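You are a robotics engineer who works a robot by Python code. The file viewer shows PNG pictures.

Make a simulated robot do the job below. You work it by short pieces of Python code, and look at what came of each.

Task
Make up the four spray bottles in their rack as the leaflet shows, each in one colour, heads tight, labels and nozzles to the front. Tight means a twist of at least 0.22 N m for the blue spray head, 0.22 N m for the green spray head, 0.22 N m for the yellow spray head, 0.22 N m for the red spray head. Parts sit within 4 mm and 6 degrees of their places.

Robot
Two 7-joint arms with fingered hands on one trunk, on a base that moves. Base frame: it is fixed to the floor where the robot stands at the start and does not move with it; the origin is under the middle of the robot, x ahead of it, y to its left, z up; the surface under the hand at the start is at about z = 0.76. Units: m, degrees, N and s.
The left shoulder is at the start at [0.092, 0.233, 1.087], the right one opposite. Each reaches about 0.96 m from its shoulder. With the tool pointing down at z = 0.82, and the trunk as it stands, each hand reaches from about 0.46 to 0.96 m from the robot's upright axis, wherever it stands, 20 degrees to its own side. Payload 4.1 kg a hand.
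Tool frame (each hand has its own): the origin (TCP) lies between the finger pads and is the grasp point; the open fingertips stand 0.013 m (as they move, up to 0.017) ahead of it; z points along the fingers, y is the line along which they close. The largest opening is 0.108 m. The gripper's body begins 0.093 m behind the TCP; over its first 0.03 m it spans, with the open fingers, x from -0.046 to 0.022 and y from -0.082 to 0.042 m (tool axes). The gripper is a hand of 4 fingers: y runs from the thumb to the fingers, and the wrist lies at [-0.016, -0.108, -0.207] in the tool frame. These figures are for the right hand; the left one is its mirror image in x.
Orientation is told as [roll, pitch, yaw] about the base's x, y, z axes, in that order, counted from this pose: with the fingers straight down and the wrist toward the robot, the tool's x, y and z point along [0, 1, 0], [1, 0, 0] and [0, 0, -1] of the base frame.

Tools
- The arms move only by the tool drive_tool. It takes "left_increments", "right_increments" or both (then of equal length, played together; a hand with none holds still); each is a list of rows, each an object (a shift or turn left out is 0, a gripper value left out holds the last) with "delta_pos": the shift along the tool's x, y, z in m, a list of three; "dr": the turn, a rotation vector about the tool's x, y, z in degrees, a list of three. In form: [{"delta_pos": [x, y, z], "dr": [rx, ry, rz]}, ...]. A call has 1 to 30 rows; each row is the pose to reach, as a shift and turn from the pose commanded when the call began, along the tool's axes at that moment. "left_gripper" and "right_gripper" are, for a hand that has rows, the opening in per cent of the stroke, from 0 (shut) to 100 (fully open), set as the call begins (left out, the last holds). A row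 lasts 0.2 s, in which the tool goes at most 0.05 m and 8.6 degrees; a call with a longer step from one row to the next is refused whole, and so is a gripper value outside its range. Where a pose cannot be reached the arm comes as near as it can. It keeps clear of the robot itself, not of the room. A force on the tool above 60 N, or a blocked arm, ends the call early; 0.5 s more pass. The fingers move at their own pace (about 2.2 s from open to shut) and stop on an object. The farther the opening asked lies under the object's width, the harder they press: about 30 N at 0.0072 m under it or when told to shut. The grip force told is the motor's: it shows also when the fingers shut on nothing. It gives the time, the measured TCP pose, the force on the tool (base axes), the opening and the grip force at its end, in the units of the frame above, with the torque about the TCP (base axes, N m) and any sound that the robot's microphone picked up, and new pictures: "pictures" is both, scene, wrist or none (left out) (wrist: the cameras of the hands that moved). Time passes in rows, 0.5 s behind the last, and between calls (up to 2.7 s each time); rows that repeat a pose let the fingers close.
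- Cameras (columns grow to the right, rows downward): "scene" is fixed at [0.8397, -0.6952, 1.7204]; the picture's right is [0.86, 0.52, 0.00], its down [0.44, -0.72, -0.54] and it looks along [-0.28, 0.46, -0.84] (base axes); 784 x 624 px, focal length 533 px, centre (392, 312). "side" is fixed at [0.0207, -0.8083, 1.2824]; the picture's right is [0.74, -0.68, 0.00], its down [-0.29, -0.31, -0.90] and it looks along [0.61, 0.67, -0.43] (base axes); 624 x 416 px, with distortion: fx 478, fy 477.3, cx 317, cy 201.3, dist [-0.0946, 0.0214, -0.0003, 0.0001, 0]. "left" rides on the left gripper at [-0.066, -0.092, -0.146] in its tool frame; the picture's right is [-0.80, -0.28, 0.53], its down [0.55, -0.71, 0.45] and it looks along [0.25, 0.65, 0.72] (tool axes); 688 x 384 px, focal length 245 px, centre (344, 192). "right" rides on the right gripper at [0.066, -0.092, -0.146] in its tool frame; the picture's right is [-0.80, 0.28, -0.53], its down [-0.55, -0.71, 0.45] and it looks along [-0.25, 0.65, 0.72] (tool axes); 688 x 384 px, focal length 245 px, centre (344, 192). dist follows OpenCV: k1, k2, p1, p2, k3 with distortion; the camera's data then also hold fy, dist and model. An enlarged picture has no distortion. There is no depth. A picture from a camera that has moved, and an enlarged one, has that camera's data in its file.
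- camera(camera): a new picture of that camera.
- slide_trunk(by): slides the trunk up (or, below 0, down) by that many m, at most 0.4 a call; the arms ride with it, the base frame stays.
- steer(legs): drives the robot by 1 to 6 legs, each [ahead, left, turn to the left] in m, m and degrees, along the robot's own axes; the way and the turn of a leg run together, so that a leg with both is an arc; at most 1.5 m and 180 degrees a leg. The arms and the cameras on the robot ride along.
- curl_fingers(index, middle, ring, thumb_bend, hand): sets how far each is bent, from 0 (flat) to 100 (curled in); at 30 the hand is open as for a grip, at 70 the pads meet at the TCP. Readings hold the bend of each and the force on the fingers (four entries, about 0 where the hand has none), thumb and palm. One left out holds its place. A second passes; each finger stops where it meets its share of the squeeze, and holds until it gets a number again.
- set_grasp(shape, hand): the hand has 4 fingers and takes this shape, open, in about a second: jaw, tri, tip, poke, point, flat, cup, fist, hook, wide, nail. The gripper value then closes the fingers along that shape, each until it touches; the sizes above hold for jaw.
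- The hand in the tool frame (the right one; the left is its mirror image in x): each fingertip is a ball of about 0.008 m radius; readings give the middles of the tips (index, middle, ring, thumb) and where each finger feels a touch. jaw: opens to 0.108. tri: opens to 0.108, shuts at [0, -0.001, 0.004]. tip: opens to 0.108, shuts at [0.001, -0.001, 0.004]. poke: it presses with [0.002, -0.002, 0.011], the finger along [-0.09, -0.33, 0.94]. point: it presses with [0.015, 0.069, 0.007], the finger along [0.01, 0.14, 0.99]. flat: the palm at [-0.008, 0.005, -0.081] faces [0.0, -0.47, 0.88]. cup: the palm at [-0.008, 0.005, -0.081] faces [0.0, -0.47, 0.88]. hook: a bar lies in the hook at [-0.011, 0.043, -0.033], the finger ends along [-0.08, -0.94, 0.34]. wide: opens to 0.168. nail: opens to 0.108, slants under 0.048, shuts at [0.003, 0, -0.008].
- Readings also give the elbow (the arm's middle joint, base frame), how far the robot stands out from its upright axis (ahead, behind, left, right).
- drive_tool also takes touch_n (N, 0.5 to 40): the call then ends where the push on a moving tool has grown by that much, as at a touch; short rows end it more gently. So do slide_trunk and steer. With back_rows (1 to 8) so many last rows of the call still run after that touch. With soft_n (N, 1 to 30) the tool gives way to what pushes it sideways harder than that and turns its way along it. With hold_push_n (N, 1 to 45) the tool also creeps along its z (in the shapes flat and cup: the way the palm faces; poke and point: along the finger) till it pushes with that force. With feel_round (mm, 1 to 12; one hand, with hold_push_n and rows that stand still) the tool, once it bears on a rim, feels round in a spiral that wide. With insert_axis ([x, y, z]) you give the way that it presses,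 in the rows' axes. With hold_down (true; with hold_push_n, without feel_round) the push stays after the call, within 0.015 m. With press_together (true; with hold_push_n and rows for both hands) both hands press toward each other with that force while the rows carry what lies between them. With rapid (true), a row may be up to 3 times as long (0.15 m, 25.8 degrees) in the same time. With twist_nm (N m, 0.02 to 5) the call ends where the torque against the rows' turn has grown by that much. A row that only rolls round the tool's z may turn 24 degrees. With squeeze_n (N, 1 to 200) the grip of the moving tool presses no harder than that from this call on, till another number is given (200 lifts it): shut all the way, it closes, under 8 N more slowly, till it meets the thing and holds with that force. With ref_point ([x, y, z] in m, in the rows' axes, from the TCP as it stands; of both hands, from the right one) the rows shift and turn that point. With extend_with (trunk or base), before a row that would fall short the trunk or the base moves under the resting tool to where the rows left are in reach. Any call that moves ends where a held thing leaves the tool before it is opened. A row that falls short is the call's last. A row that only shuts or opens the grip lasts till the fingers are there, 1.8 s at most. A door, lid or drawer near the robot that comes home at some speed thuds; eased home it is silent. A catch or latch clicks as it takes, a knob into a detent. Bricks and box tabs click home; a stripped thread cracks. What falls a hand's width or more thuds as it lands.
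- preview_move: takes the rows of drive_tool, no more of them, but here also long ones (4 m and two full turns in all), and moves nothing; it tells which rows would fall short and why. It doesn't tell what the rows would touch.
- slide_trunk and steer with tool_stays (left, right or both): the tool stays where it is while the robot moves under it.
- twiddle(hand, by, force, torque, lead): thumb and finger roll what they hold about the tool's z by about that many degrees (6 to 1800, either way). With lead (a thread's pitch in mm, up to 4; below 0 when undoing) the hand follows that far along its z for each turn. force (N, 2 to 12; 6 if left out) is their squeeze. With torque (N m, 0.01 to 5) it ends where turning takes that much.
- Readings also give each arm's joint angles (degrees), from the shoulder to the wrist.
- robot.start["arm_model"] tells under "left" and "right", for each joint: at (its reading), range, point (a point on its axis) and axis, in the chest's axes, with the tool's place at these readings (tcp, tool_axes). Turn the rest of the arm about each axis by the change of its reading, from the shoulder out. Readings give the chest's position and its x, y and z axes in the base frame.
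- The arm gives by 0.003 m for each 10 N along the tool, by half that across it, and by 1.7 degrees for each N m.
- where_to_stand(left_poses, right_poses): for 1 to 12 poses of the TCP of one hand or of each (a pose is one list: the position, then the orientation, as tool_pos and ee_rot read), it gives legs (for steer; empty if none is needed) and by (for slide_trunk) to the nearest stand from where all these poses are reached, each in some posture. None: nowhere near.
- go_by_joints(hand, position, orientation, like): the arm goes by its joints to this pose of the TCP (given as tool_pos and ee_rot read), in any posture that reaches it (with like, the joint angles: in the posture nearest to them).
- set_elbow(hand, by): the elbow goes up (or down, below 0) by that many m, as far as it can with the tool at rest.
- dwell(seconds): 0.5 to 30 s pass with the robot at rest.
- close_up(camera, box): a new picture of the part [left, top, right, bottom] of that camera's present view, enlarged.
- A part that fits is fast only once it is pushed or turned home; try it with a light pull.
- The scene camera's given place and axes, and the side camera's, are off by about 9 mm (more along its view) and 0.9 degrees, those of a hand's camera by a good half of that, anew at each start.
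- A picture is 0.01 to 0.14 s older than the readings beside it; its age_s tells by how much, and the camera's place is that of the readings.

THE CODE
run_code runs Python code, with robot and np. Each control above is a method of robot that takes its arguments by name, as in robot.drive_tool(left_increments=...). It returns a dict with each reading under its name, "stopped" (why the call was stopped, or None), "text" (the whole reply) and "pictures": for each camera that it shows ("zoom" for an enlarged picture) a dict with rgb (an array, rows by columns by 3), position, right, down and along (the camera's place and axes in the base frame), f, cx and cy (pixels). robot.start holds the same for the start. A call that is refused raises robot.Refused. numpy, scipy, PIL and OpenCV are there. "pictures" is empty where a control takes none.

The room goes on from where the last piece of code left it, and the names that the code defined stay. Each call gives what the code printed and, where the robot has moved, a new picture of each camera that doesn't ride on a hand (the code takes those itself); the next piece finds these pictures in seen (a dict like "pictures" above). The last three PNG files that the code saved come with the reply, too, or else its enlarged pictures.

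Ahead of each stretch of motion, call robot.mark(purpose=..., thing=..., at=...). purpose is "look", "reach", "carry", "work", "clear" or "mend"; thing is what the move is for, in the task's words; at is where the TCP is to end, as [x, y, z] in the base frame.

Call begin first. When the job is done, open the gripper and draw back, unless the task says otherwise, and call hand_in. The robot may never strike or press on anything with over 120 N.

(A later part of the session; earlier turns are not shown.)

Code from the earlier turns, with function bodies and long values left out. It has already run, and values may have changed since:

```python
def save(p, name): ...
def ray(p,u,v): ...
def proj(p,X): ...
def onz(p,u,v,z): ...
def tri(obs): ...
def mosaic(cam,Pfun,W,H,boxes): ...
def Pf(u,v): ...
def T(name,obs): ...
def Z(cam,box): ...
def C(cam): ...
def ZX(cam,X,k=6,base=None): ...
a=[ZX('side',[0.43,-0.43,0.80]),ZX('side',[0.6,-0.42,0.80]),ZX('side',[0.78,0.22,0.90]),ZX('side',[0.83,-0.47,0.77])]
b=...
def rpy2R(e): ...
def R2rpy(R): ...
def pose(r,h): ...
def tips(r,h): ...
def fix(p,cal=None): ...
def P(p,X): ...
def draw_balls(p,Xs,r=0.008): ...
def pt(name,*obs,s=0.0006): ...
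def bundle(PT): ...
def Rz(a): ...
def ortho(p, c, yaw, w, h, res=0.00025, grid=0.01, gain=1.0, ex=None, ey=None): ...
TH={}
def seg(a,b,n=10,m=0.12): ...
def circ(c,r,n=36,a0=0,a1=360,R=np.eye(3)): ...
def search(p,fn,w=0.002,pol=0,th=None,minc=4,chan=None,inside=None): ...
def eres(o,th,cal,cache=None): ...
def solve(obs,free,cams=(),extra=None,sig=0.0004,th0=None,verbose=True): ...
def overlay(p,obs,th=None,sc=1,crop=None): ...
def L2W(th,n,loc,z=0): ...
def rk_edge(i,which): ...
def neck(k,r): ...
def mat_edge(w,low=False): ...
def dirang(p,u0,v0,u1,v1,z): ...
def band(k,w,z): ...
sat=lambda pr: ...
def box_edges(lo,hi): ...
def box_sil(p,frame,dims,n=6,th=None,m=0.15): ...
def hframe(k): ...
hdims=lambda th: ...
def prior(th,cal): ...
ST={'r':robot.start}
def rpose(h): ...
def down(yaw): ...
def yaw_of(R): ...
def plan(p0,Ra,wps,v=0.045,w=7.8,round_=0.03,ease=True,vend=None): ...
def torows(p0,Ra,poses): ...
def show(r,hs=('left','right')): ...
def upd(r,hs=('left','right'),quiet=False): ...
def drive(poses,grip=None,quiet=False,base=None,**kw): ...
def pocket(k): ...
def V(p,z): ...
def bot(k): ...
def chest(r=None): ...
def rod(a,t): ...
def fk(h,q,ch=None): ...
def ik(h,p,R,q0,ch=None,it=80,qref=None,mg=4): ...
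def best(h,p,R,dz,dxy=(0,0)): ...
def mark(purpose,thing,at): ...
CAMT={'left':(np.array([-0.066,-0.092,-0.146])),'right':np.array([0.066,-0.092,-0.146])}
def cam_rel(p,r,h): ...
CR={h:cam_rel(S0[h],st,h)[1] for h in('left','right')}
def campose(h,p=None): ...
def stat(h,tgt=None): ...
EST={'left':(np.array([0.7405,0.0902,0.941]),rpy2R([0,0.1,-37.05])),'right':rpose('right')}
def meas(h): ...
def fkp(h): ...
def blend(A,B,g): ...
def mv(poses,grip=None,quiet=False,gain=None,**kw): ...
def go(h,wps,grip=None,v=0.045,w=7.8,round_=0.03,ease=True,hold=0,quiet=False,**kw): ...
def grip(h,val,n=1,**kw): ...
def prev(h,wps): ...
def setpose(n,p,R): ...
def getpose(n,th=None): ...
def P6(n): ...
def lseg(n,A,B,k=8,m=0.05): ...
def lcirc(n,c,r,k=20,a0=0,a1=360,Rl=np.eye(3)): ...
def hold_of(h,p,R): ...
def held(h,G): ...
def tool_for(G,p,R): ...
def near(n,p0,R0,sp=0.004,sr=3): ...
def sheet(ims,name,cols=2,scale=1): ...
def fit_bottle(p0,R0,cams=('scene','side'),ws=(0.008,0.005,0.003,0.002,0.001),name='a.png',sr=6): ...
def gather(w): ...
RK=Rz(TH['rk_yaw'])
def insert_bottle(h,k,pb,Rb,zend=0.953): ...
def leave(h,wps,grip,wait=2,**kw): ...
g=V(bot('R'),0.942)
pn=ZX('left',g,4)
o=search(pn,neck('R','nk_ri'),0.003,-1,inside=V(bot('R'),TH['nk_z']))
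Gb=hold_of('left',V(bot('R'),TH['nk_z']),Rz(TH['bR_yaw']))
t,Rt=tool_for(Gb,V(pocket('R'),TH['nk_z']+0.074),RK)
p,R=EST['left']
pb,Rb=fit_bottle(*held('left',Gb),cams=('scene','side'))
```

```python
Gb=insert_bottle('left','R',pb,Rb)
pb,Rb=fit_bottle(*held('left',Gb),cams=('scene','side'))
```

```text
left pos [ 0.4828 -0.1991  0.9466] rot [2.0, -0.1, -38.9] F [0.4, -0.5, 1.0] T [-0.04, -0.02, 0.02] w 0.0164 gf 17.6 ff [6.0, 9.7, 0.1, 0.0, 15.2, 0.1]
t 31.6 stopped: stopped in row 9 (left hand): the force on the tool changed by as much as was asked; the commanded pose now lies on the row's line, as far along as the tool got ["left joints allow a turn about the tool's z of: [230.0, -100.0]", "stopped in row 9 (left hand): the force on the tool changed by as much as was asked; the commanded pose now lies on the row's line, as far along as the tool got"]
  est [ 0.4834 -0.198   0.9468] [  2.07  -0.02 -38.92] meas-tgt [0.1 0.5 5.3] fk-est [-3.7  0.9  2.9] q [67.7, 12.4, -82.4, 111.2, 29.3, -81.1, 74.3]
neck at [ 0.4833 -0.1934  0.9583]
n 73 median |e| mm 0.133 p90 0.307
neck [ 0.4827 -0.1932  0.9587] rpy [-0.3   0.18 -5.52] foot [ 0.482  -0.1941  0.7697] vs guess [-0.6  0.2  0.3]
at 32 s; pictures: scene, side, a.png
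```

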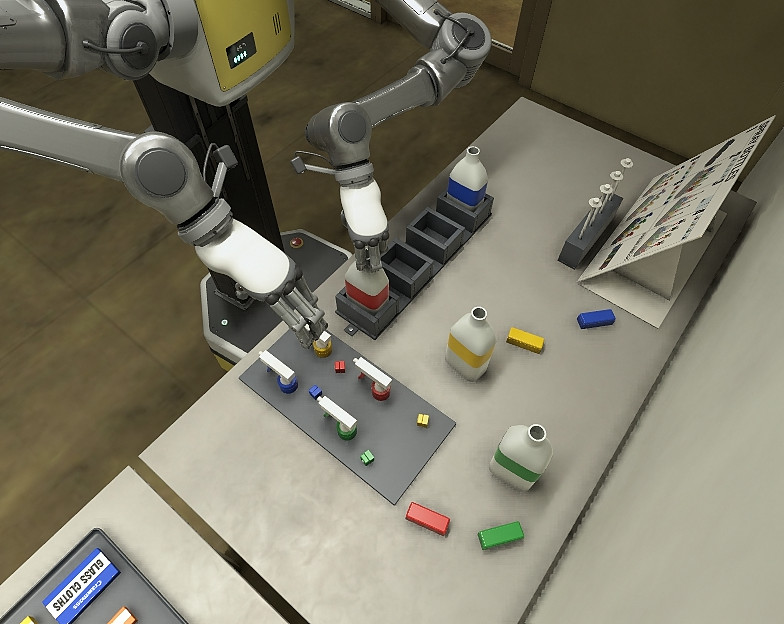

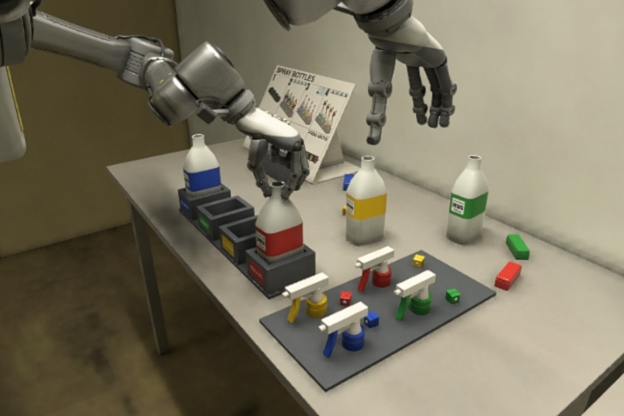

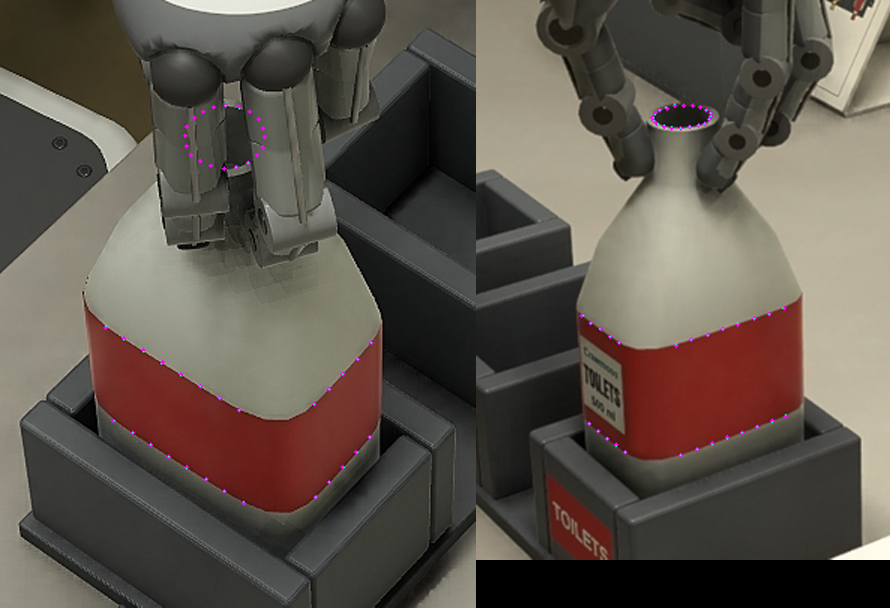

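```python
p,R=EST['left']; g=V(bot('Y'),0.942)
wps=[(p+[0,0,0.06],R),(g+[0,0,0.06],down(-42)),(g,down(-42))]
txt=prev('left',wps); print(txt)
if 'every row' in txt:
    mark('reach','yellow bottle',g)
    leave('left',wps,44,round_=0.025)
    grip('left',0,n=2,squeeze_n=20); print(ST['r']['left_fingertips'])
```

```text
every row is in reach
left pos [ 0.7154 -0.197   0.9407] rot [-0.1, 0.0, -42.2] F [-0.2, -0.7, 0.1] T [-0.01, 0.04, 0.01] w 0.0484 gf 0.2 ff [0.1, 0.1, 0.0, 0.0, 0.0, 0.0]
t 35.7 stopped: None ["left joints allow a turn about the tool's z of: [40.0, -70.0]"]
  est [ 0.7153 -0.1968  0.9415] [ -0.06   0.02 -42.14] meas-tgt [-0.5 -0.7 -1.1] fk-est [-2.3  0.5  3.2] q [74.7, 8.5, -74.3, 67.2, 51.8, -52.4, 38.6]
left pos [ 0.7153 -0.1968  0.9405] rot [-0.1, 0.0, -42.2] F [0.2, -0.6, -0.2] T [0.02, 0.03, 0.06] w 0.0171 gf 19.6 ff [7.6, 8.3, 0.0, 0.0, 16.5, 0.0]
t 37.8 stopped: None ["left joints allow a turn about the tool's z of: [40.0, -70.0]"]
  est [ 0.7153 -0.1968  0.9415] [ -0.06   0.02 -42.14] meas-tgt [-0.3 -0.2 -0.8] fk-est [-2.5  0.1  3.5] q [74.7, 8.5, -74.3, 67.3, 51.7, -52.4, 38.7]
[[-0.0099, 0.0109, 0.0038], [0.0104, 0.0152, 0.0039], [0.0267, -0.0075, -0.0641], [0.0006, -0.0189, 0.0033]]
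at 38 s; pictures: scene, side
```

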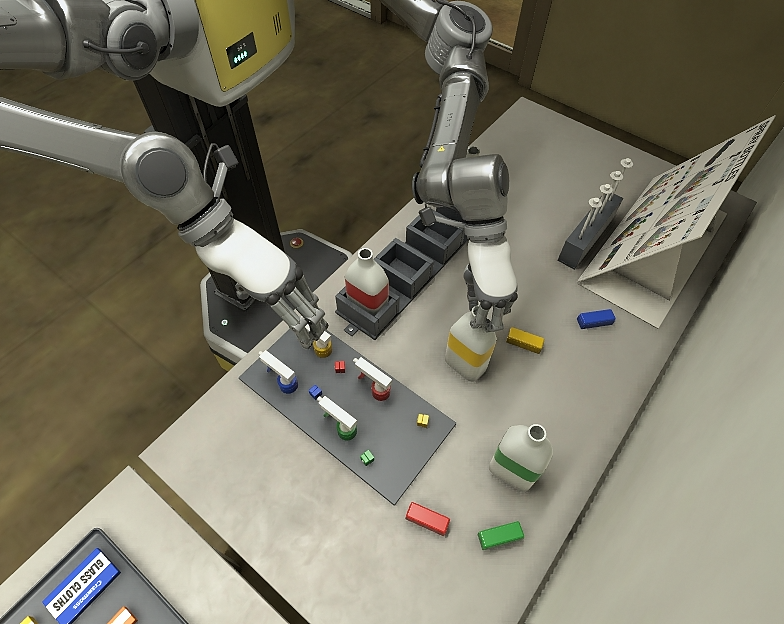

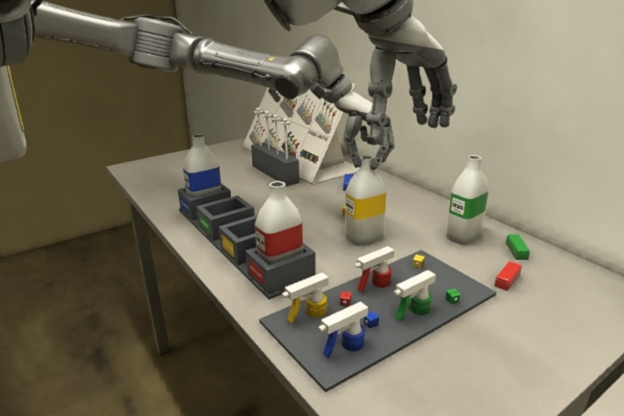

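```python
Gb=hold_of('left',V(bot('Y'),TH['nk_z']),Rz(TH['bY_yaw']))
t,Rt=tool_for(Gb,V(pocket('Y'),TH['nk_z']+0.074),RK)
mark('carry','yellow bottle',t-[0,0,0.066])
p,R=EST['left']
go('left',[(p+[-0.015,0.015,0.06],R),(t+[0.09,-0.012,0.014],Rt),(t+[0,0,0.012],Rt),(t,Rt)])
pb,Rb=fit_bottle(*held('left',Gb),cams=('scene','side'))
print(pocket('Y'))
```

```text
left pos [ 0.4956 -0.0759  1.0148] rot [0.2, -0.1, -34.6] F [-0.3, 0.6, 0.1] T [-0.01, 0.04, -0.02] w 0.0154 gf 20.3 ff [8.8, 9.9, 0.0, 0.1, 17.7, 0.0]
t 40.1 stopped: None ["left joints allow a turn about the tool's z of: [240.0, -90.0]"]
  est [ 0.4963 -0.0756  1.015 ] [  0.08  -0.   -34.73] meas-tgt [-0.9 -0.5 -1.2] fk-est [-2.8  1.2  1.9] q [66.5, 30.7, -74.0, 129.9, 36.0, -85.7, 74.2]
n 79 median |e| mm 0.165 p90 0.344
neck [ 0.4963 -0.0733  1.0245] rpy [-0.41  0.22 -5.11] foot [ 0.4955 -0.0746  0.8355] vs guess [-0.2  2.   0.5]
[ 0.4969 -0.0751  0.    ]
at 40 s; pictures: scene, side, a.png
```

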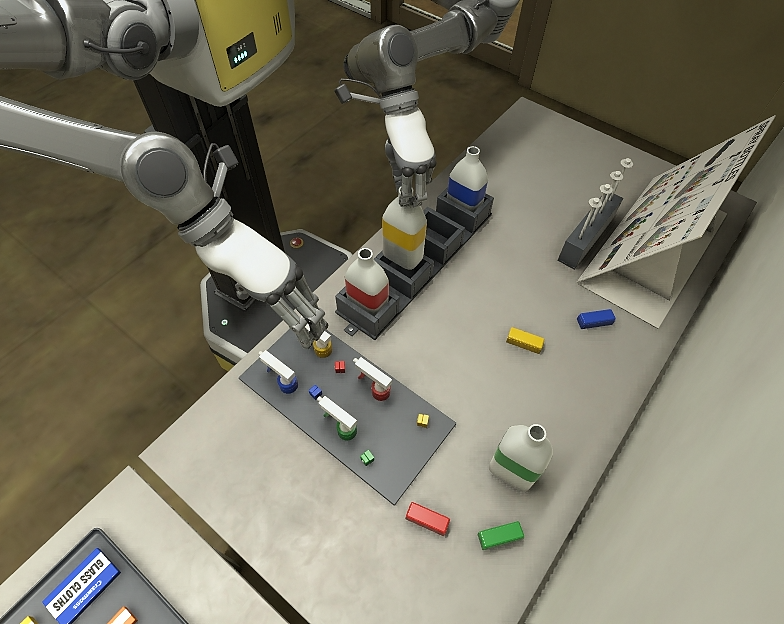

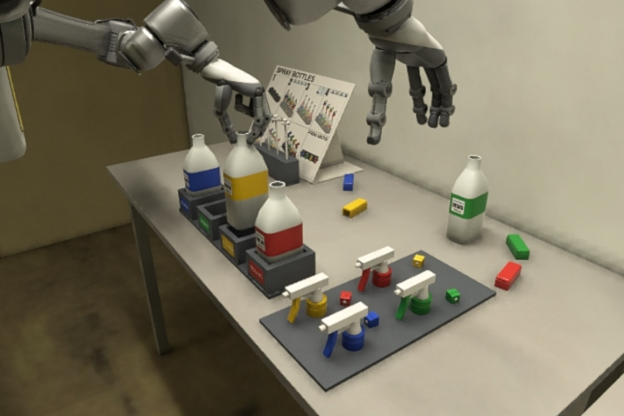

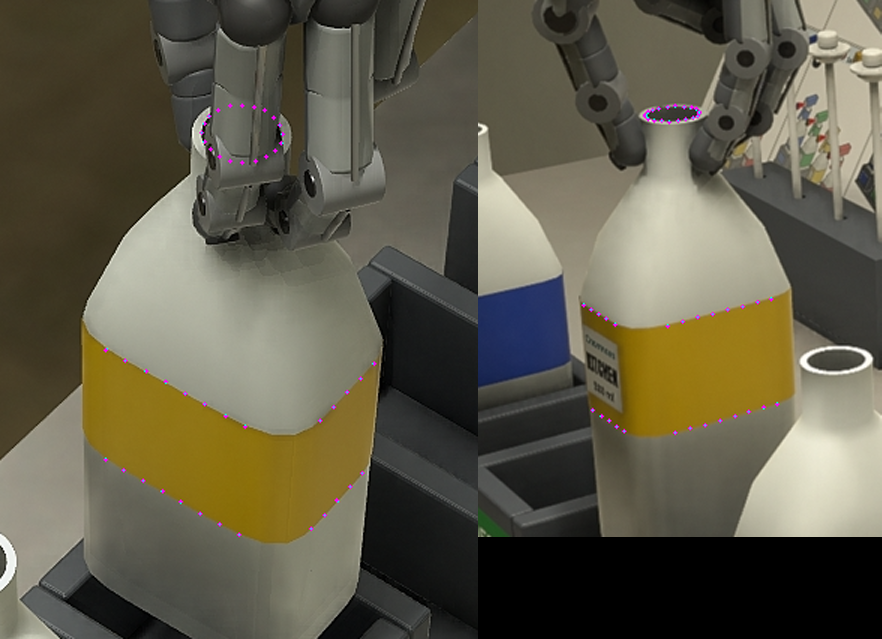

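```python
Gb=insert_bottle('left','Y',pb,Rb)
pb,Rb=fit_bottle(*held('left',Gb),cams=('scene','side'),name=None)
tsc=ZX('scene',[0.808,0.25,0.90]); tsd=ZX('side',[0.808,0.25,0.86])
sheet([tsc['rgb'][40:624,200:700],tsd['rgb'][40:400,170:470]],'a.png',scale=1.0)
sheet([tsd['rgb'][60:220,200:460]],'b.png',scale=4)
```

```text
left pos [ 0.4964 -0.0787  0.9493] rot [0.2, 0.0, -36.6] F [1.2, 0.0, -0.1] T [0.01, -0.01, 0.02] w 0.0152 gf 20.0 ff [8.4, 10.4, 0.0, 0.1, 18.0, 0.1]
t 43.8 stopped: stopped in row 9 (left hand): the force on the tool changed by as much as was asked; the commanded pose now lies on the row's line, as far along as the tool got ["left joints allow a turn about the tool's z of: [240.0, -90.0]", "stopped in row 9 (left hand): the force on the tool changed by as much as was asked; the commanded pose now lies on the row's line, as far along as the tool got"]
  est [ 0.495  -0.0776  0.9491] [  0.23   0.04 -36.66] meas-tgt [-1.  -1.   5.3] fk-est [-3.2  1.5  2.1] q [60.6, 29.8, -79.5, 125.3, 27.8, -79.3, 71.4]
neck at [ 0.4951 -0.0754  0.9586]
n 74 median |e| mm 0.112 p90 0.288
neck [ 0.4961 -0.0747  0.9588] rpy [ 0.13 -0.07 -7.43] foot [ 0.4964 -0.0743  0.7698] vs guess [1.  0.6 0.1]
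at 44 s; pictures: scene, side, a.png, b.png
```

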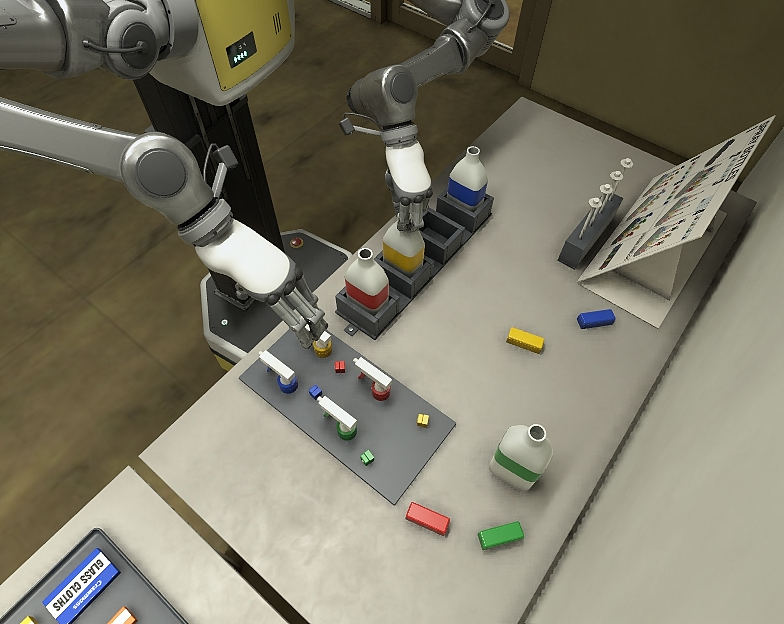

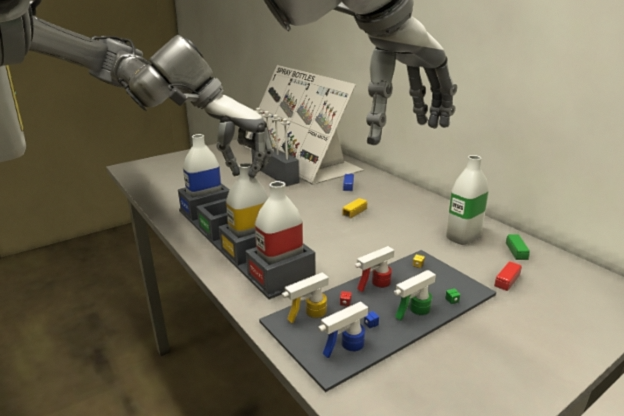

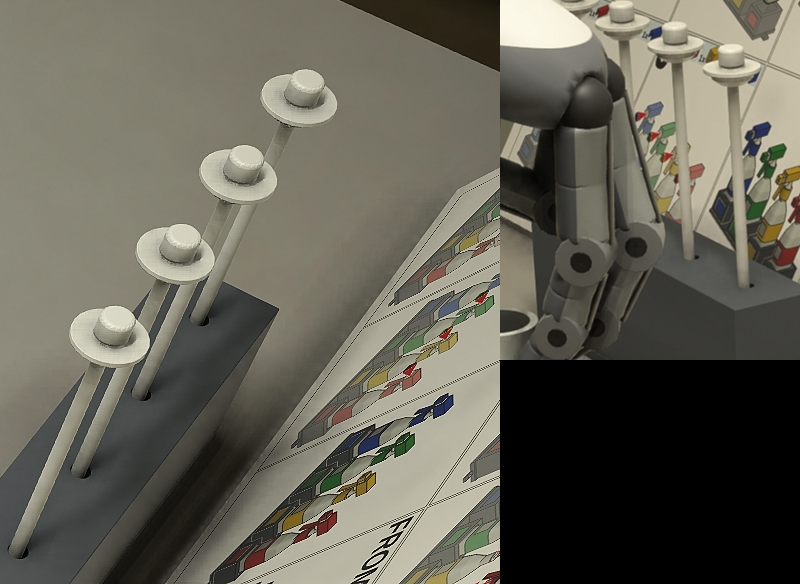

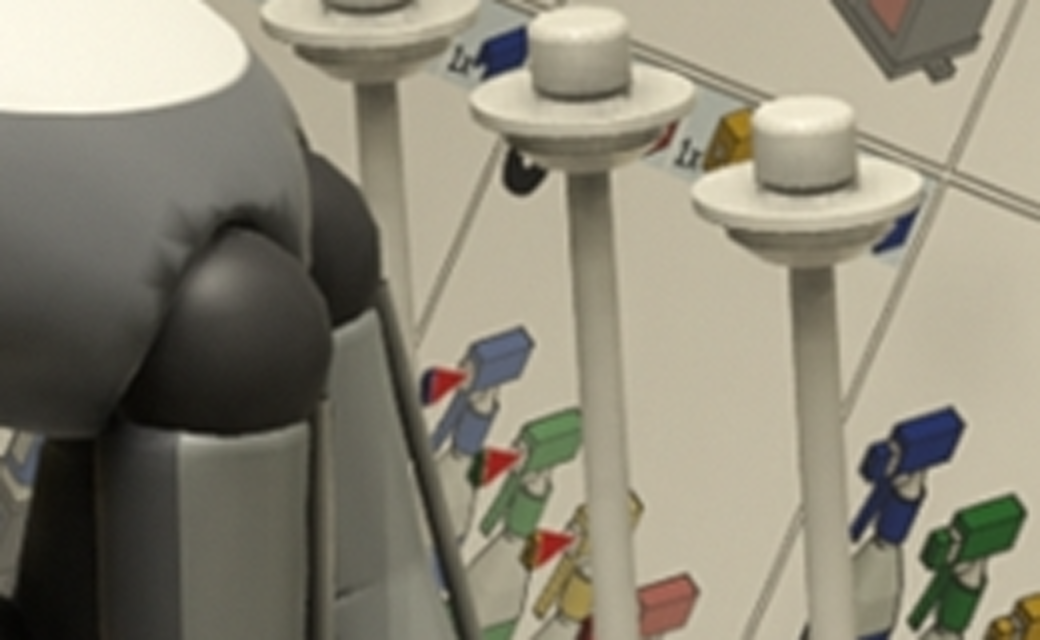

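```python
TB={}
tp=[(b[0],a[2])]
gs={1:((414,353),(413,167)),2:((480,271),(357,143)),3:((543,193),(304,121)),4:((604,116),(254,100))}
O=[]
TH.update(fl_r=0.0135,fl_z=0.932)
for i,(u,v) in gs.items():
    X,e=tri([(fix(b[0]),*u),(fix(a[2]),*v)]); TH['t%d_x'%i],TH['t%d_y'%i]=X[:2]; print(i,X,e)
def flange(i): return lambda th: circ([th['t%d_x'%i],th['t%d_y'%i],th['fl_z']],th['fl_r'],24)
for w in(0.002,0.001):
    O=[]
    for i in gs:
        c=[TH['t%d_x'%i],TH['t%d_y'%i],TH['fl_z']]
        O+=[search(b[0],flange(i),w,1,inside=c,minc=15),search(a[2],flange(i),w,1,inside=c,minc=10)]
    solve(O,['fl_r','fl_z']+['t%d_%s'%(i,s) for i in gs for s in 'xy'])
print({k:round(float(v),4) for k,v in TH.items() if k[:2] in('fl','t1','t2','t3','t4')})
for nm,uv in(('t1',((421,336),(413,144))),('t4',((612,98),(253,81)))): print(nm,tri([(fix(b[0]),*uv[0]),(fix(a[2]),*uv[1])]))
for uv in(((323,570),None),((386,490),None),((446,413),(320,326)),((507,338),(272,300))):
    print('hole',onz(fix(b[0]),*uv[0],0.822), tri([(fix(b[0]),*uv[0]),(fix(a[2]),*uv[1])]) if uv[1] else '')
def tube(i): return np.array([TH['t%d_x'%i],TH['t%d_y'%i],TH['fl_z']])
p,R=EST['left']; g=tube(1)+[0,0,0.06]
mark('clear','yellow bottle',g)
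leave('left',[(p+[0,0,0.06],R),(g+[-0.03,-0.02,0.02],down(-30)),(g,down(-30))],44)
g=V(bot('G'),0.942)
mark('reach','green bottle',g)
upd(robot.set_grasp(shape='tri',hand='right'),['right'],quiet=True)
q,e,el=ik('right',g+[0,0,.1],down(20),[75,30,-70,60,60,-50,30]); print(q,e,el)
r=upd(robot.go_by_joints(hand='right',position=[float(x) for x in g+[0,0,.09]],orientation=[0,0,20],like=[float(x) for x in q]),['right'])
print(r['right_joint angles'],r['right_elbow'])
EST['right']=blend((g+[0,0,.09],down(20)),meas('right'),0.6); print(EST['right'][0])
sheet([overlay(b[0],O,crop=20),overlay(a[2],O,crop=20),C('right'),C('left')],'a.png')
```

```text
1 [0.7981 0.1776 0.9345] [0.0006, 0.0006]
2 [0.8045 0.2271 0.9348] [0.0005, 0.0005]
3 [0.8108 0.2766 0.9347] [0.0003, 0.0003]
4 [0.8171 0.3262 0.9349] [0.0004, 0.0004]
n 88 median |e| mm 0.312 p90 0.929
n 93 median |e| mm 0.278 p90 0.574
{'fl_r': 0.0135, 'fl_z': 0.931, 't1_x': 0.7981, 't1_y': 0.1816, 't2_x': 0.8044, 't2_y': 0.2315, 't3_x': 0.8107, 't3_y': 0.2811, 't4_x': 0.817, 't4_y': 0.3308}
t1 (array([0.7976, 0.1755, 0.9452]), [0.0002, 0.0002])
t4 (array([0.8167, 0.3251, 0.9444]), [0.0, 0.0])
hole [0.8004 0.1813 0.822 ] 
hole [0.8069 0.2313 0.822 ] 
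hole [0.8133 0.2811 0.822 ] (array([0.8131, 0.2736, 0.8298]), [0.0008, 0.0008])
hole [0.8205 0.3319 0.822 ] (array([0.8203, 0.3237, 0.8299]), [0.0007, 0.0007])
left pos [0.7984 0.1796 0.9927] rot [0.2, -0.2, -30.4] F [-0.2, 0.2, -0.8] T [-0.01, 0.0, -0.01] w 0.0475 gf 0.0 ff [0.0, 0.1, 0.1, 0.0, 0.1, 0.0]
t 49.0 stopped: None ["left joints allow a turn about the tool's z of: [50.0, -120.0]"]
  est [0.7983 0.181  0.9916] [  0.06  -0.08 -30.17] meas-tgt [ 0.5 -1.2  1.5] fk-est [-1.1  1.   2.5] q [67.6, 47.0, -66.5, 82.3, 67.3, -50.5, 22.2]
[ 72.8378  40.5047 -51.3375  43.1383  77.2607 -57.9224  -7.3997] 1.19535343807157e-15 [ 0.4439 -0.3825  1.2363]
right pos [ 0.8836 -0.3459  1.0327] rot [-0.2, 0.0, 20.1] F [-0.4, 0.1, 0.5] T [0.04, 0.05, -0.03] w 0.1054 gf 0.2 ff [0.1, 0.0, 0.1, 0.0, 0.0, 0.0]
t 53.8 stopped: None []
[70.6, 40.9, -48.5, 46.3, 73.9, -58.6, -5.8] [0.435, -0.3914, 1.226]
[ 0.8836 -0.3452  1.0328]
at 54 s; pictures: scene, side, a.png
```

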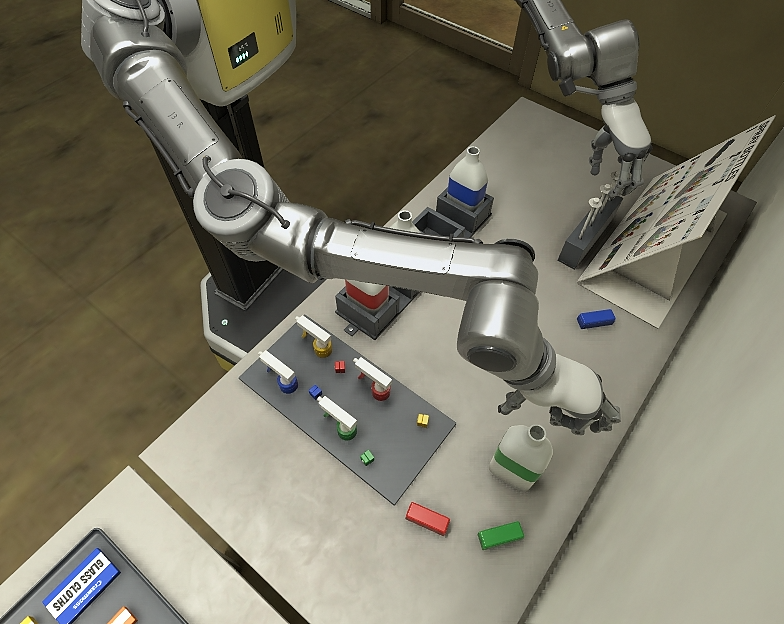

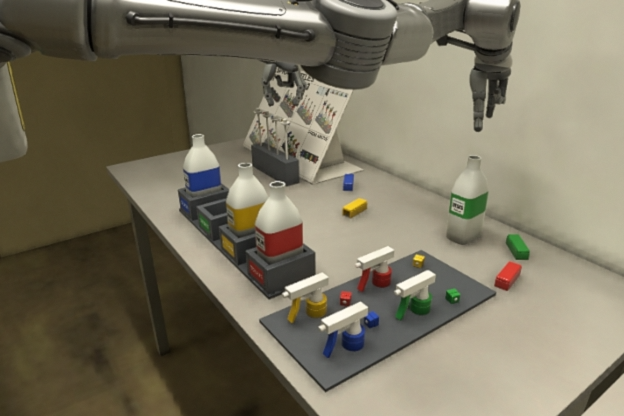

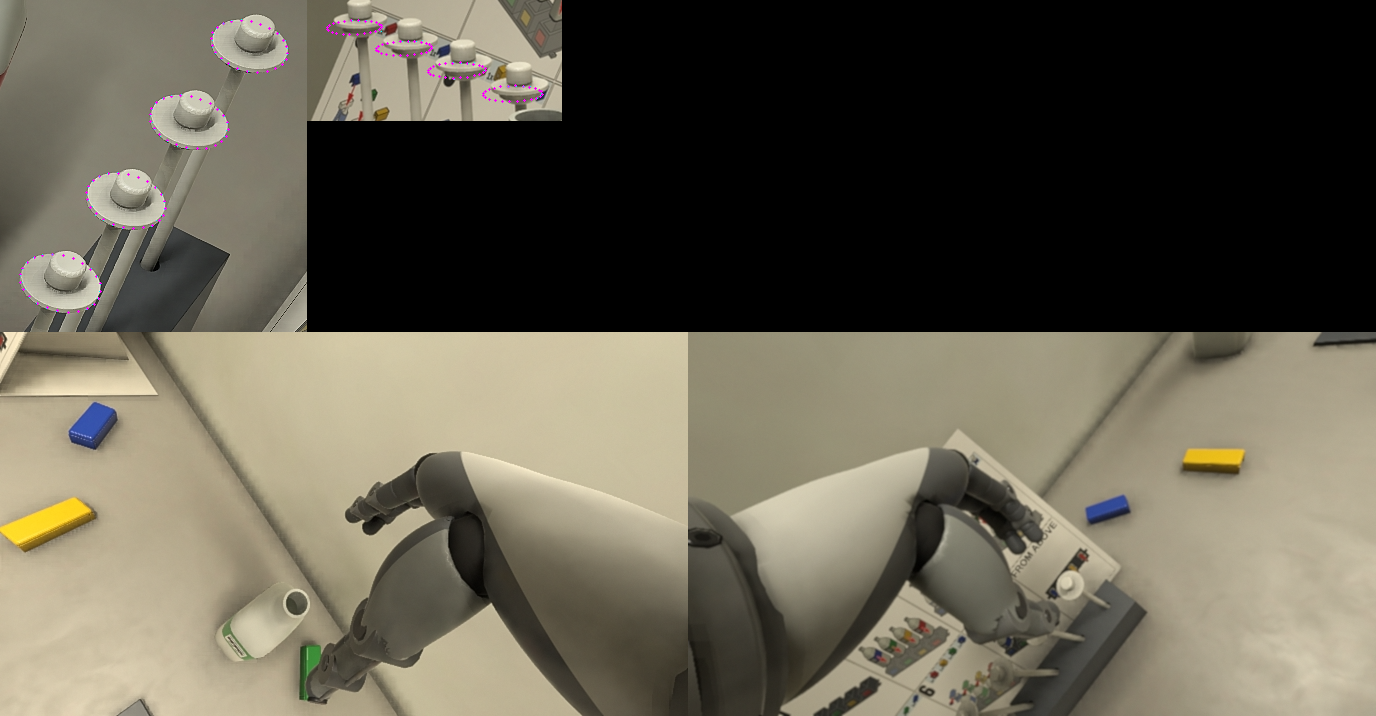

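```python
def repose(p):
    h=p['cam']
    if h in('left','right'):
        t,R=EST[h]; q=dict(p); q['raw']=(p['position'],p['right'],p['down'],p['along'])
        q['position']=t+R@CAMT[h]; U,_,Vt=np.linalg.svd(CR[h]); q['right'],q['down'],q['along']=(R@U@Vt).T; return q
    return p
def ZH(cam,X,k=6): return repose(ZX(cam,X,k))
def neck_off(p,c,w=0.003):
    TH.update(q_x=c[0],q_y=c[1]); fn=lambda th: circ([th['q_x'],th['q_y'],c[2]],th['nk_ri'],24)
    for ww in(w,0.001):
        o=search(p,fn,ww,-1,inside=[TH['q_x'],TH['q_y'],c[2]],minc=10); solve([o],['q_x','q_y'],verbose=False)
    return np.array([TH['q_x']-c[0],TH['q_y']-c[1]]),o
HV=[]  # hand-camera views of known things, kept for calibration
pn=ZH('right',V(bot('G'),TH['nk_z']),5); d,o=neck_off(pn,V(bot('G'),TH['nk_z'])); print('neck seen off by',d*1000); HV.append((pn,V(bot('G'),TH['nk_z']),'neck'))
g=V(bot('G'),0.942)
if np.linalg.norm(d)<0.003:
    go('right',[(g,down(20))],grip=44,v=0.03)
    pn=ZH('right',V(bot('G'),TH['nk_z']),4); d,o=neck_off(pn,V(bot('G'),TH['nk_z'])); print('neck seen off by',d*1000); HV.append((pn,V(bot('G'),TH['nk_z']),'neck'))
    grip('right',0,n=2,squeeze_n=20); print(ST['r']['right_fingertips'])
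sheet([overlay(pn,[o]),ZH('left',tube(1),5)],'a.png')
```

```text
neck seen off by [1.5383 0.256 ]
right pos [ 0.8819 -0.3436  0.9394] rot [-0.1, 0.0, 20.1] F [1.0, -0.1, -0.3] T [-0.04, 0.01, 0.02] w 0.0471 gf 0.2 ff [0.1, 0.0, 0.0, 0.0, 0.0, 0.1]
t 55.8 stopped: None ["right joints allow a turn about the tool's z of: [70.0, 0.0]"]
  est [ 0.8831 -0.3442  0.9411] [-0.08  0.04 20.04] meas-tgt [-0.6  0.4 -1.9] fk-est [-2.1  2.4  2.2] q [67.0, 34.4, -47.9, 35.9, 74.1, -51.1, -13.1]
neck seen off by [ 0.6106 -1.185 ]
right pos [ 0.8816 -0.3436  0.9396] rot [-0.1, 0.0, 20.1] F [-1.1, 0.0, -0.5] T [0.03, -0.04, -0.02] w 0.02 gf 13.8 ff [5.3, 5.3, 0.1, 0.0, 11.7, 0.1]
t 57.7 stopped: None ["right joints allow a turn about the tool's z of: [70.0, 0.0]"]
  est [ 0.8831 -0.3442  0.9411] [-0.08  0.04 20.04] meas-tgt [-0.6  0.3 -0.9] fk-est [-2.4  3.3  2.4] q [66.9, 34.5, -47.9, 36.3, 74.0, -51.2, -12.8]
[[0.0099, 0.0127, 0.0036], [-0.0096, 0.0172, 0.0038], [-0.027, -0.0077, -0.063], [-0.0012, -0.0183, 0.0024]]
at 58 s; pictures: scene, side, a.png
```

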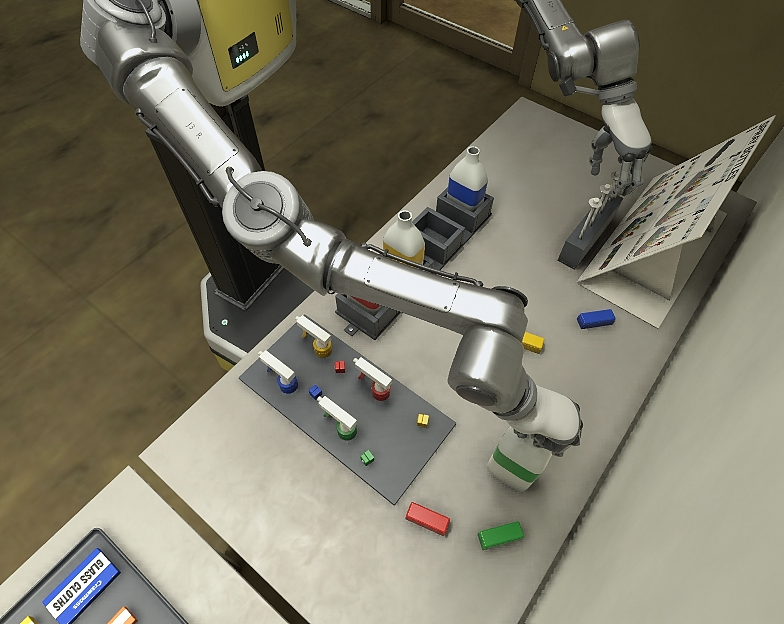

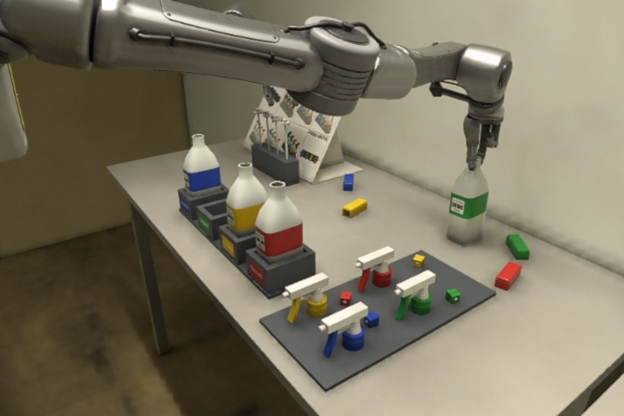

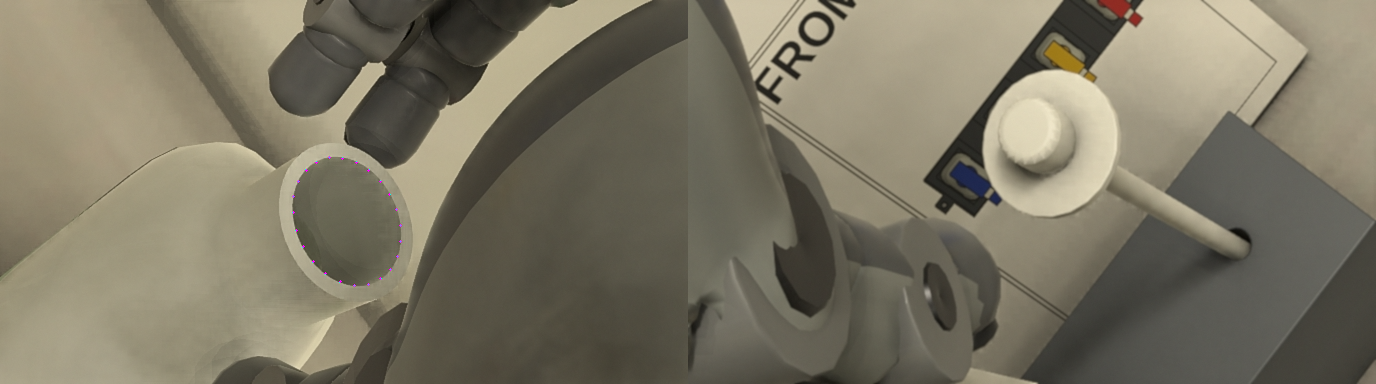

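```python
Gb=hold_of('right',V(bot('G'),TH['nk_z']),Rz(TH['bG_yaw']))
t,Rt=tool_for(Gb,V(pocket('G'),TH['nk_z']+0.076),RK)
p,R=EST['right']
wps=[(p+[-0.02,0.02,0.06],R),(t+RK@[0.13,-0.005,0.014],Rt),(t+[0,0,0.012],Rt),(t,Rt)]
txt=prev('right',wps); print(txt)
if 'every row' in txt:
    mark('carry','green bottle',t-[0,0,0.068])
    go('right',wps)
    pb,Rb=fit_bottle(*held('right',Gb),cams=('scene','side','right'))
    print(pocket('G'))
```

```text
every row is in reach
right pos [0.5122 0.0441 1.0176] rot [0.0, 0.0, 14.8] F [0.3, 0.5, -0.5] T [0.04, -0.03, 0.01] w 0.0184 gf 14.0 ff [7.6, 7.7, 0.1, 0.0, 12.0, 0.0]
t 62.2 stopped: None ["right joints allow a turn about the tool's z of: [70.0, -260.0]"]
  est [0.512  0.0441 1.0175] [-0.05  0.05 14.87] meas-tgt [0.4 0.3 0.8] fk-est [-1.5  1.4  3.4] q [60.0, 26.6, -67.7, 129.7, 30.8, -103.2, 83.5]
n 68 median |e| mm 0.150 p90 0.438
neck [0.5125 0.0421 1.0285] rpy [-0.81  0.85 -8.91] foot [0.5094 0.0398 0.8396] vs guess [ 0.3 -1.8  1.7]
[0.5121 0.0438 0.    ]
at 62 s; pictures: scene, side, a.png
```

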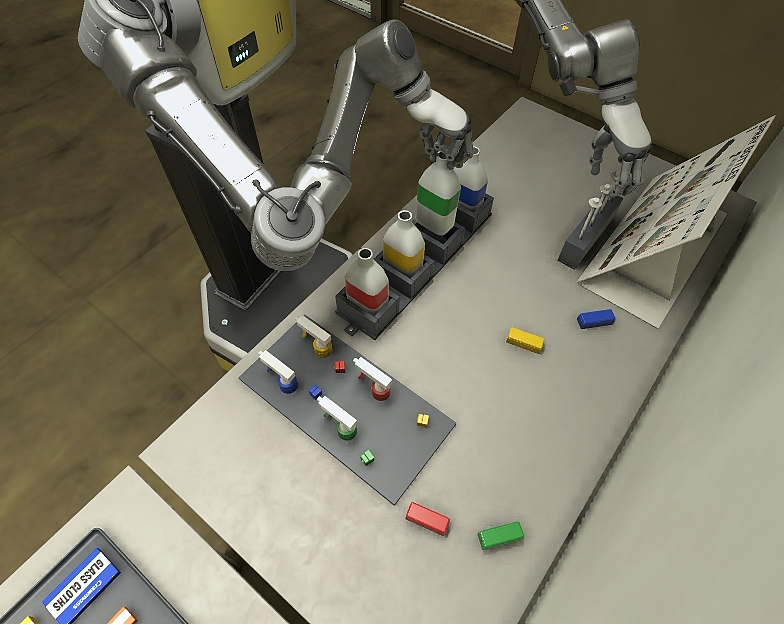

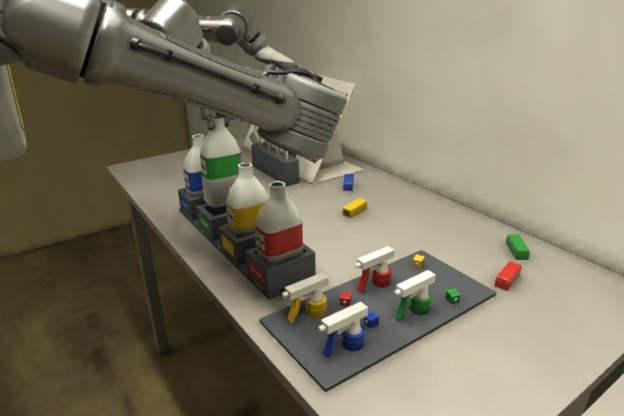

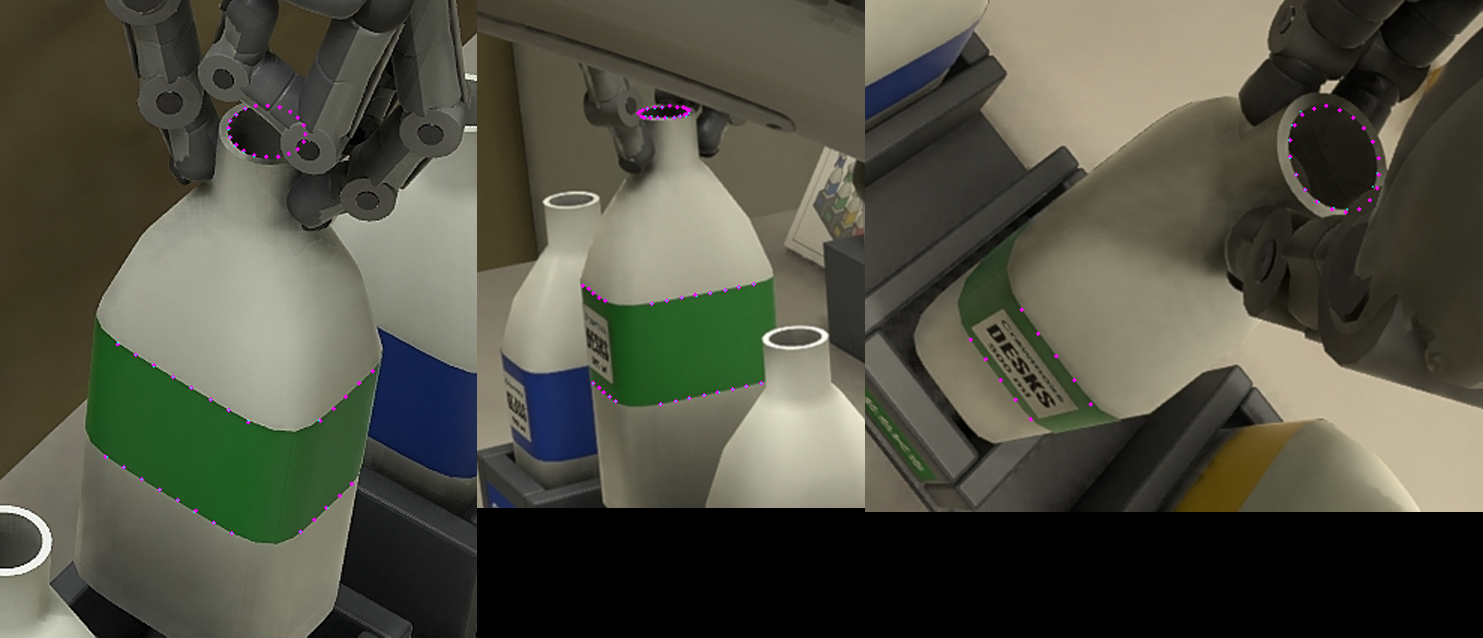

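```python
print('elbow',ST['r']['right_elbow'])
pb,Rb=fit_bottle(*held('right',Gb),cams=('scene','side'),name=None)
Gb=insert_bottle('right','G',pb,Rb)
pb,Rb=fit_bottle(*held('right',Gb),cams=('scene','side'))
print('elbow',ST['r']['right_elbow'])
```

```text
elbow [0.4256, -0.3217, 1.1144]
n 57 median |e| mm 0.129 p90 0.348
neck [0.5127 0.0416 1.0287] rpy [-0.62  1.01 -8.61] foot [0.5091 0.0401 0.8397] vs guess [ 0.5 -2.3  1.8]
right pos [0.512  0.0478 0.9486] rot [0.3, -0.9, 16.1] F [-0.2, 0.5, 1.7] T [0.03, 0.02, -0.03] w 0.0183 gf 16.7 ff [7.9, 8.4, 0.1, 0.0, 13.8, 0.0]
t 66.0 stopped: stopped in row 9 (right hand): the force on the tool changed by as much as was asked; the commanded pose now lies on the row's line, as far along as the tool got ["right joints allow a turn about the tool's z of: [70.0, -260.0]", "stopped in row 9 (right hand): the force on the tool changed by as much as was asked; the commanded pose now lies on the row's line, as far along as the tool got"]
  est [0.5122 0.0473 0.9473] [ 0.24 -0.92 16.16] meas-tgt [1.5 1.2 6.4] fk-est [-1.8  1.3  3. ] q [54.3, 26.7, -74.8, 125.1, 20.9, -95.0, 82.7]
neck at [0.5128 0.0447 0.9585]
n 52 median |e| mm 0.151 p90 0.425
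neck [0.512  0.0454 0.9586] rpy [-0.54  0.01 -7.5 ] foot [0.5117 0.0436 0.7696] vs guess [-0.8  0.7  0.1]
elbow [0.4035, -0.3318, 1.0781]
at 66 s; pictures: scene, side, a.png
```

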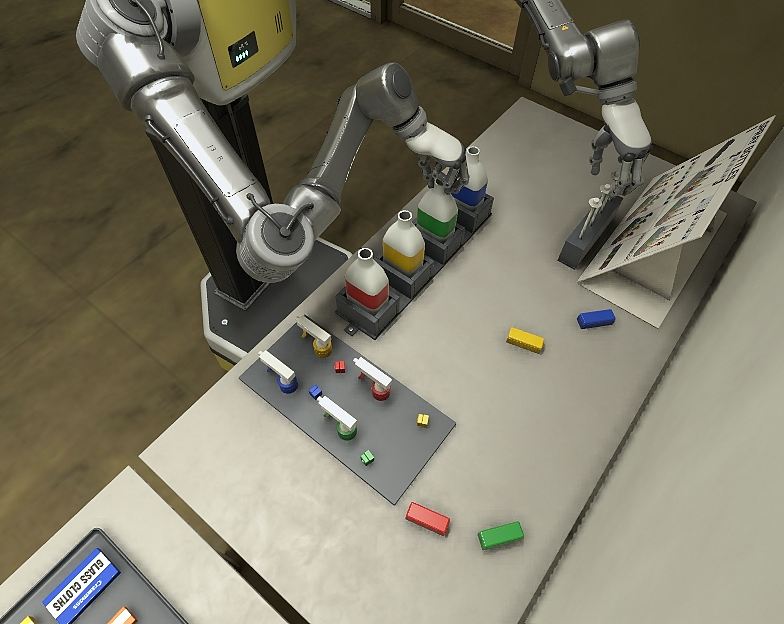

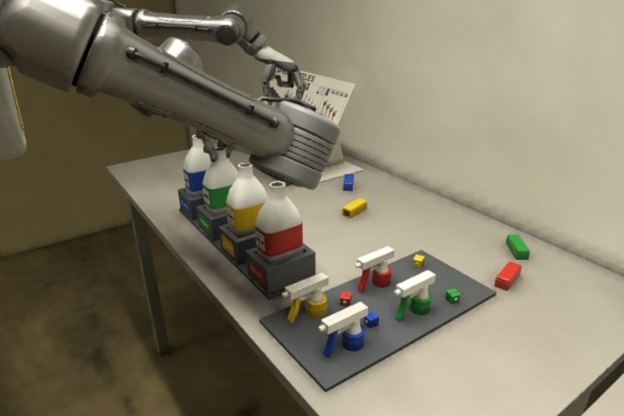

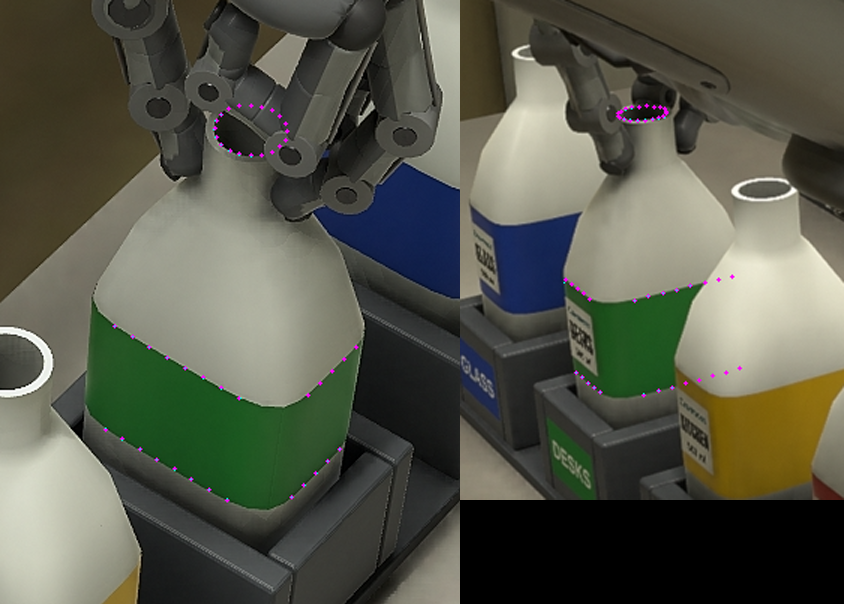

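```python
def head0(k): return np.array([TH['h'+k+'_x'],TH['h'+k+'_y'],TH['h_top']])
p,R=EST['right']; g=head0('B')+[0,0,0.07]
wps=[(p+[0,0,0.065],R),(np.array([0.47,-0.27,1.02]),down(55)),(g+[0,0,0.04],down(82.75)),(g,down(82.75))]
txt=prev('right',wps); print(txt)
if 'every row' in txt:
    mark('clear','green bottle',g)
    leave('right',wps,44)
    print(ST['r']['right_elbow'])
    mark('reach','dip tube',tube(1)+[0,0,0.015])
    f0={h:fkp(h) for h in EST}
    upd(robot.slide_trunk(by=0.1,tool_stays='both'))
    upd(robot.set_grasp(shape='tip',hand='left'),['left']); print(ST['r']['left_fingertips'])
    for h in EST:
        print(h,(fkp(h)-f0[h])*1000,(meas(h)[0]-EST[h][0])*1000); EST[h]=blend((EST[h][0]+fkp(h)-f0[h],EST[h][1]),meas(h),0.4)
    print(ST['r']['right_elbow'],ST['r']['right_joint angles'])
    pl=ZH('left',tube(1),4); sheet([pl,C('right')],'a.png')
```

```text
every row is in reach
right pos [ 0.4476 -0.4195  0.9067] rot [-0.3, -0.1, 82.7] F [-0.1, -0.1, -0.3] T [-0.02, 0.02, 0.01] w 0.0482 gf 0.1 ff [0.0, 0.0, 0.0, 0.0, 0.1, 0.0]
t 72.2 stopped: None ["right joints allow a turn about the tool's z of: [190.0, -150.0]"]
  est [ 0.4472 -0.4199  0.9065] [-0.14 -0.04 82.73] meas-tgt [ 0.8  1.2 -0.3] fk-est [-2.7  0.2  2.1] q [0.8, 56.8, 4.6, 115.1, 93.3, -88.7, -58.4]
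[0.106, -0.5631, 1.0645]
left pos [0.799  0.1806 0.9909] rot [0.2, -0.2, -30.4] F [0.0, -1.2, -0.5] T [0.0, 0.02, -0.02] w 0.0475 gf 0.1 ff [0.1, 0.1, 0.0, 0.0, 0.1, 0.0]
right pos [ 0.448  -0.4182  0.9051] rot [-0.2, -0.1, 82.7] F [0.2, 0.1, -1.1] T [0.0, 0.06, 0.03] w 0.0482 gf 0.1 ff [0.0, 0.0, 0.0, 0.0, 0.0, 0.0]
t 74.2 stopped: None []
left pos [0.7999 0.1796 0.9917] rot [0.2, -0.2, -30.4] F [0.3, 0.5, 0.2] T [-0.02, 0.03, -0.02] w 0.1048 gf 0.2 ff [0.0, 0.1, 0.0, 0.1, 0.0, 0.0]
t 75.1 stopped: None []
[[-0.0023, 0.0614, 0.0044], [0.0102, -0.0038, -0.0464], [0.0272, -0.0077, -0.06], [0.0077, -0.0612, 0.0019]]
left [ 0.2802  2.123  -0.0084] [ 1.1858 -0.5724  0.3046]
right [ 0.1292  2.3387 -0.0453] [ 0.5318  1.4474 -0.7589]
[0.0978, -0.5326, 1.1227] [-0.2, 50.4, -2.3, 106.5, 85.3, -83.9, -67.9]
at 75 s; pictures: scene, side, a.png
```

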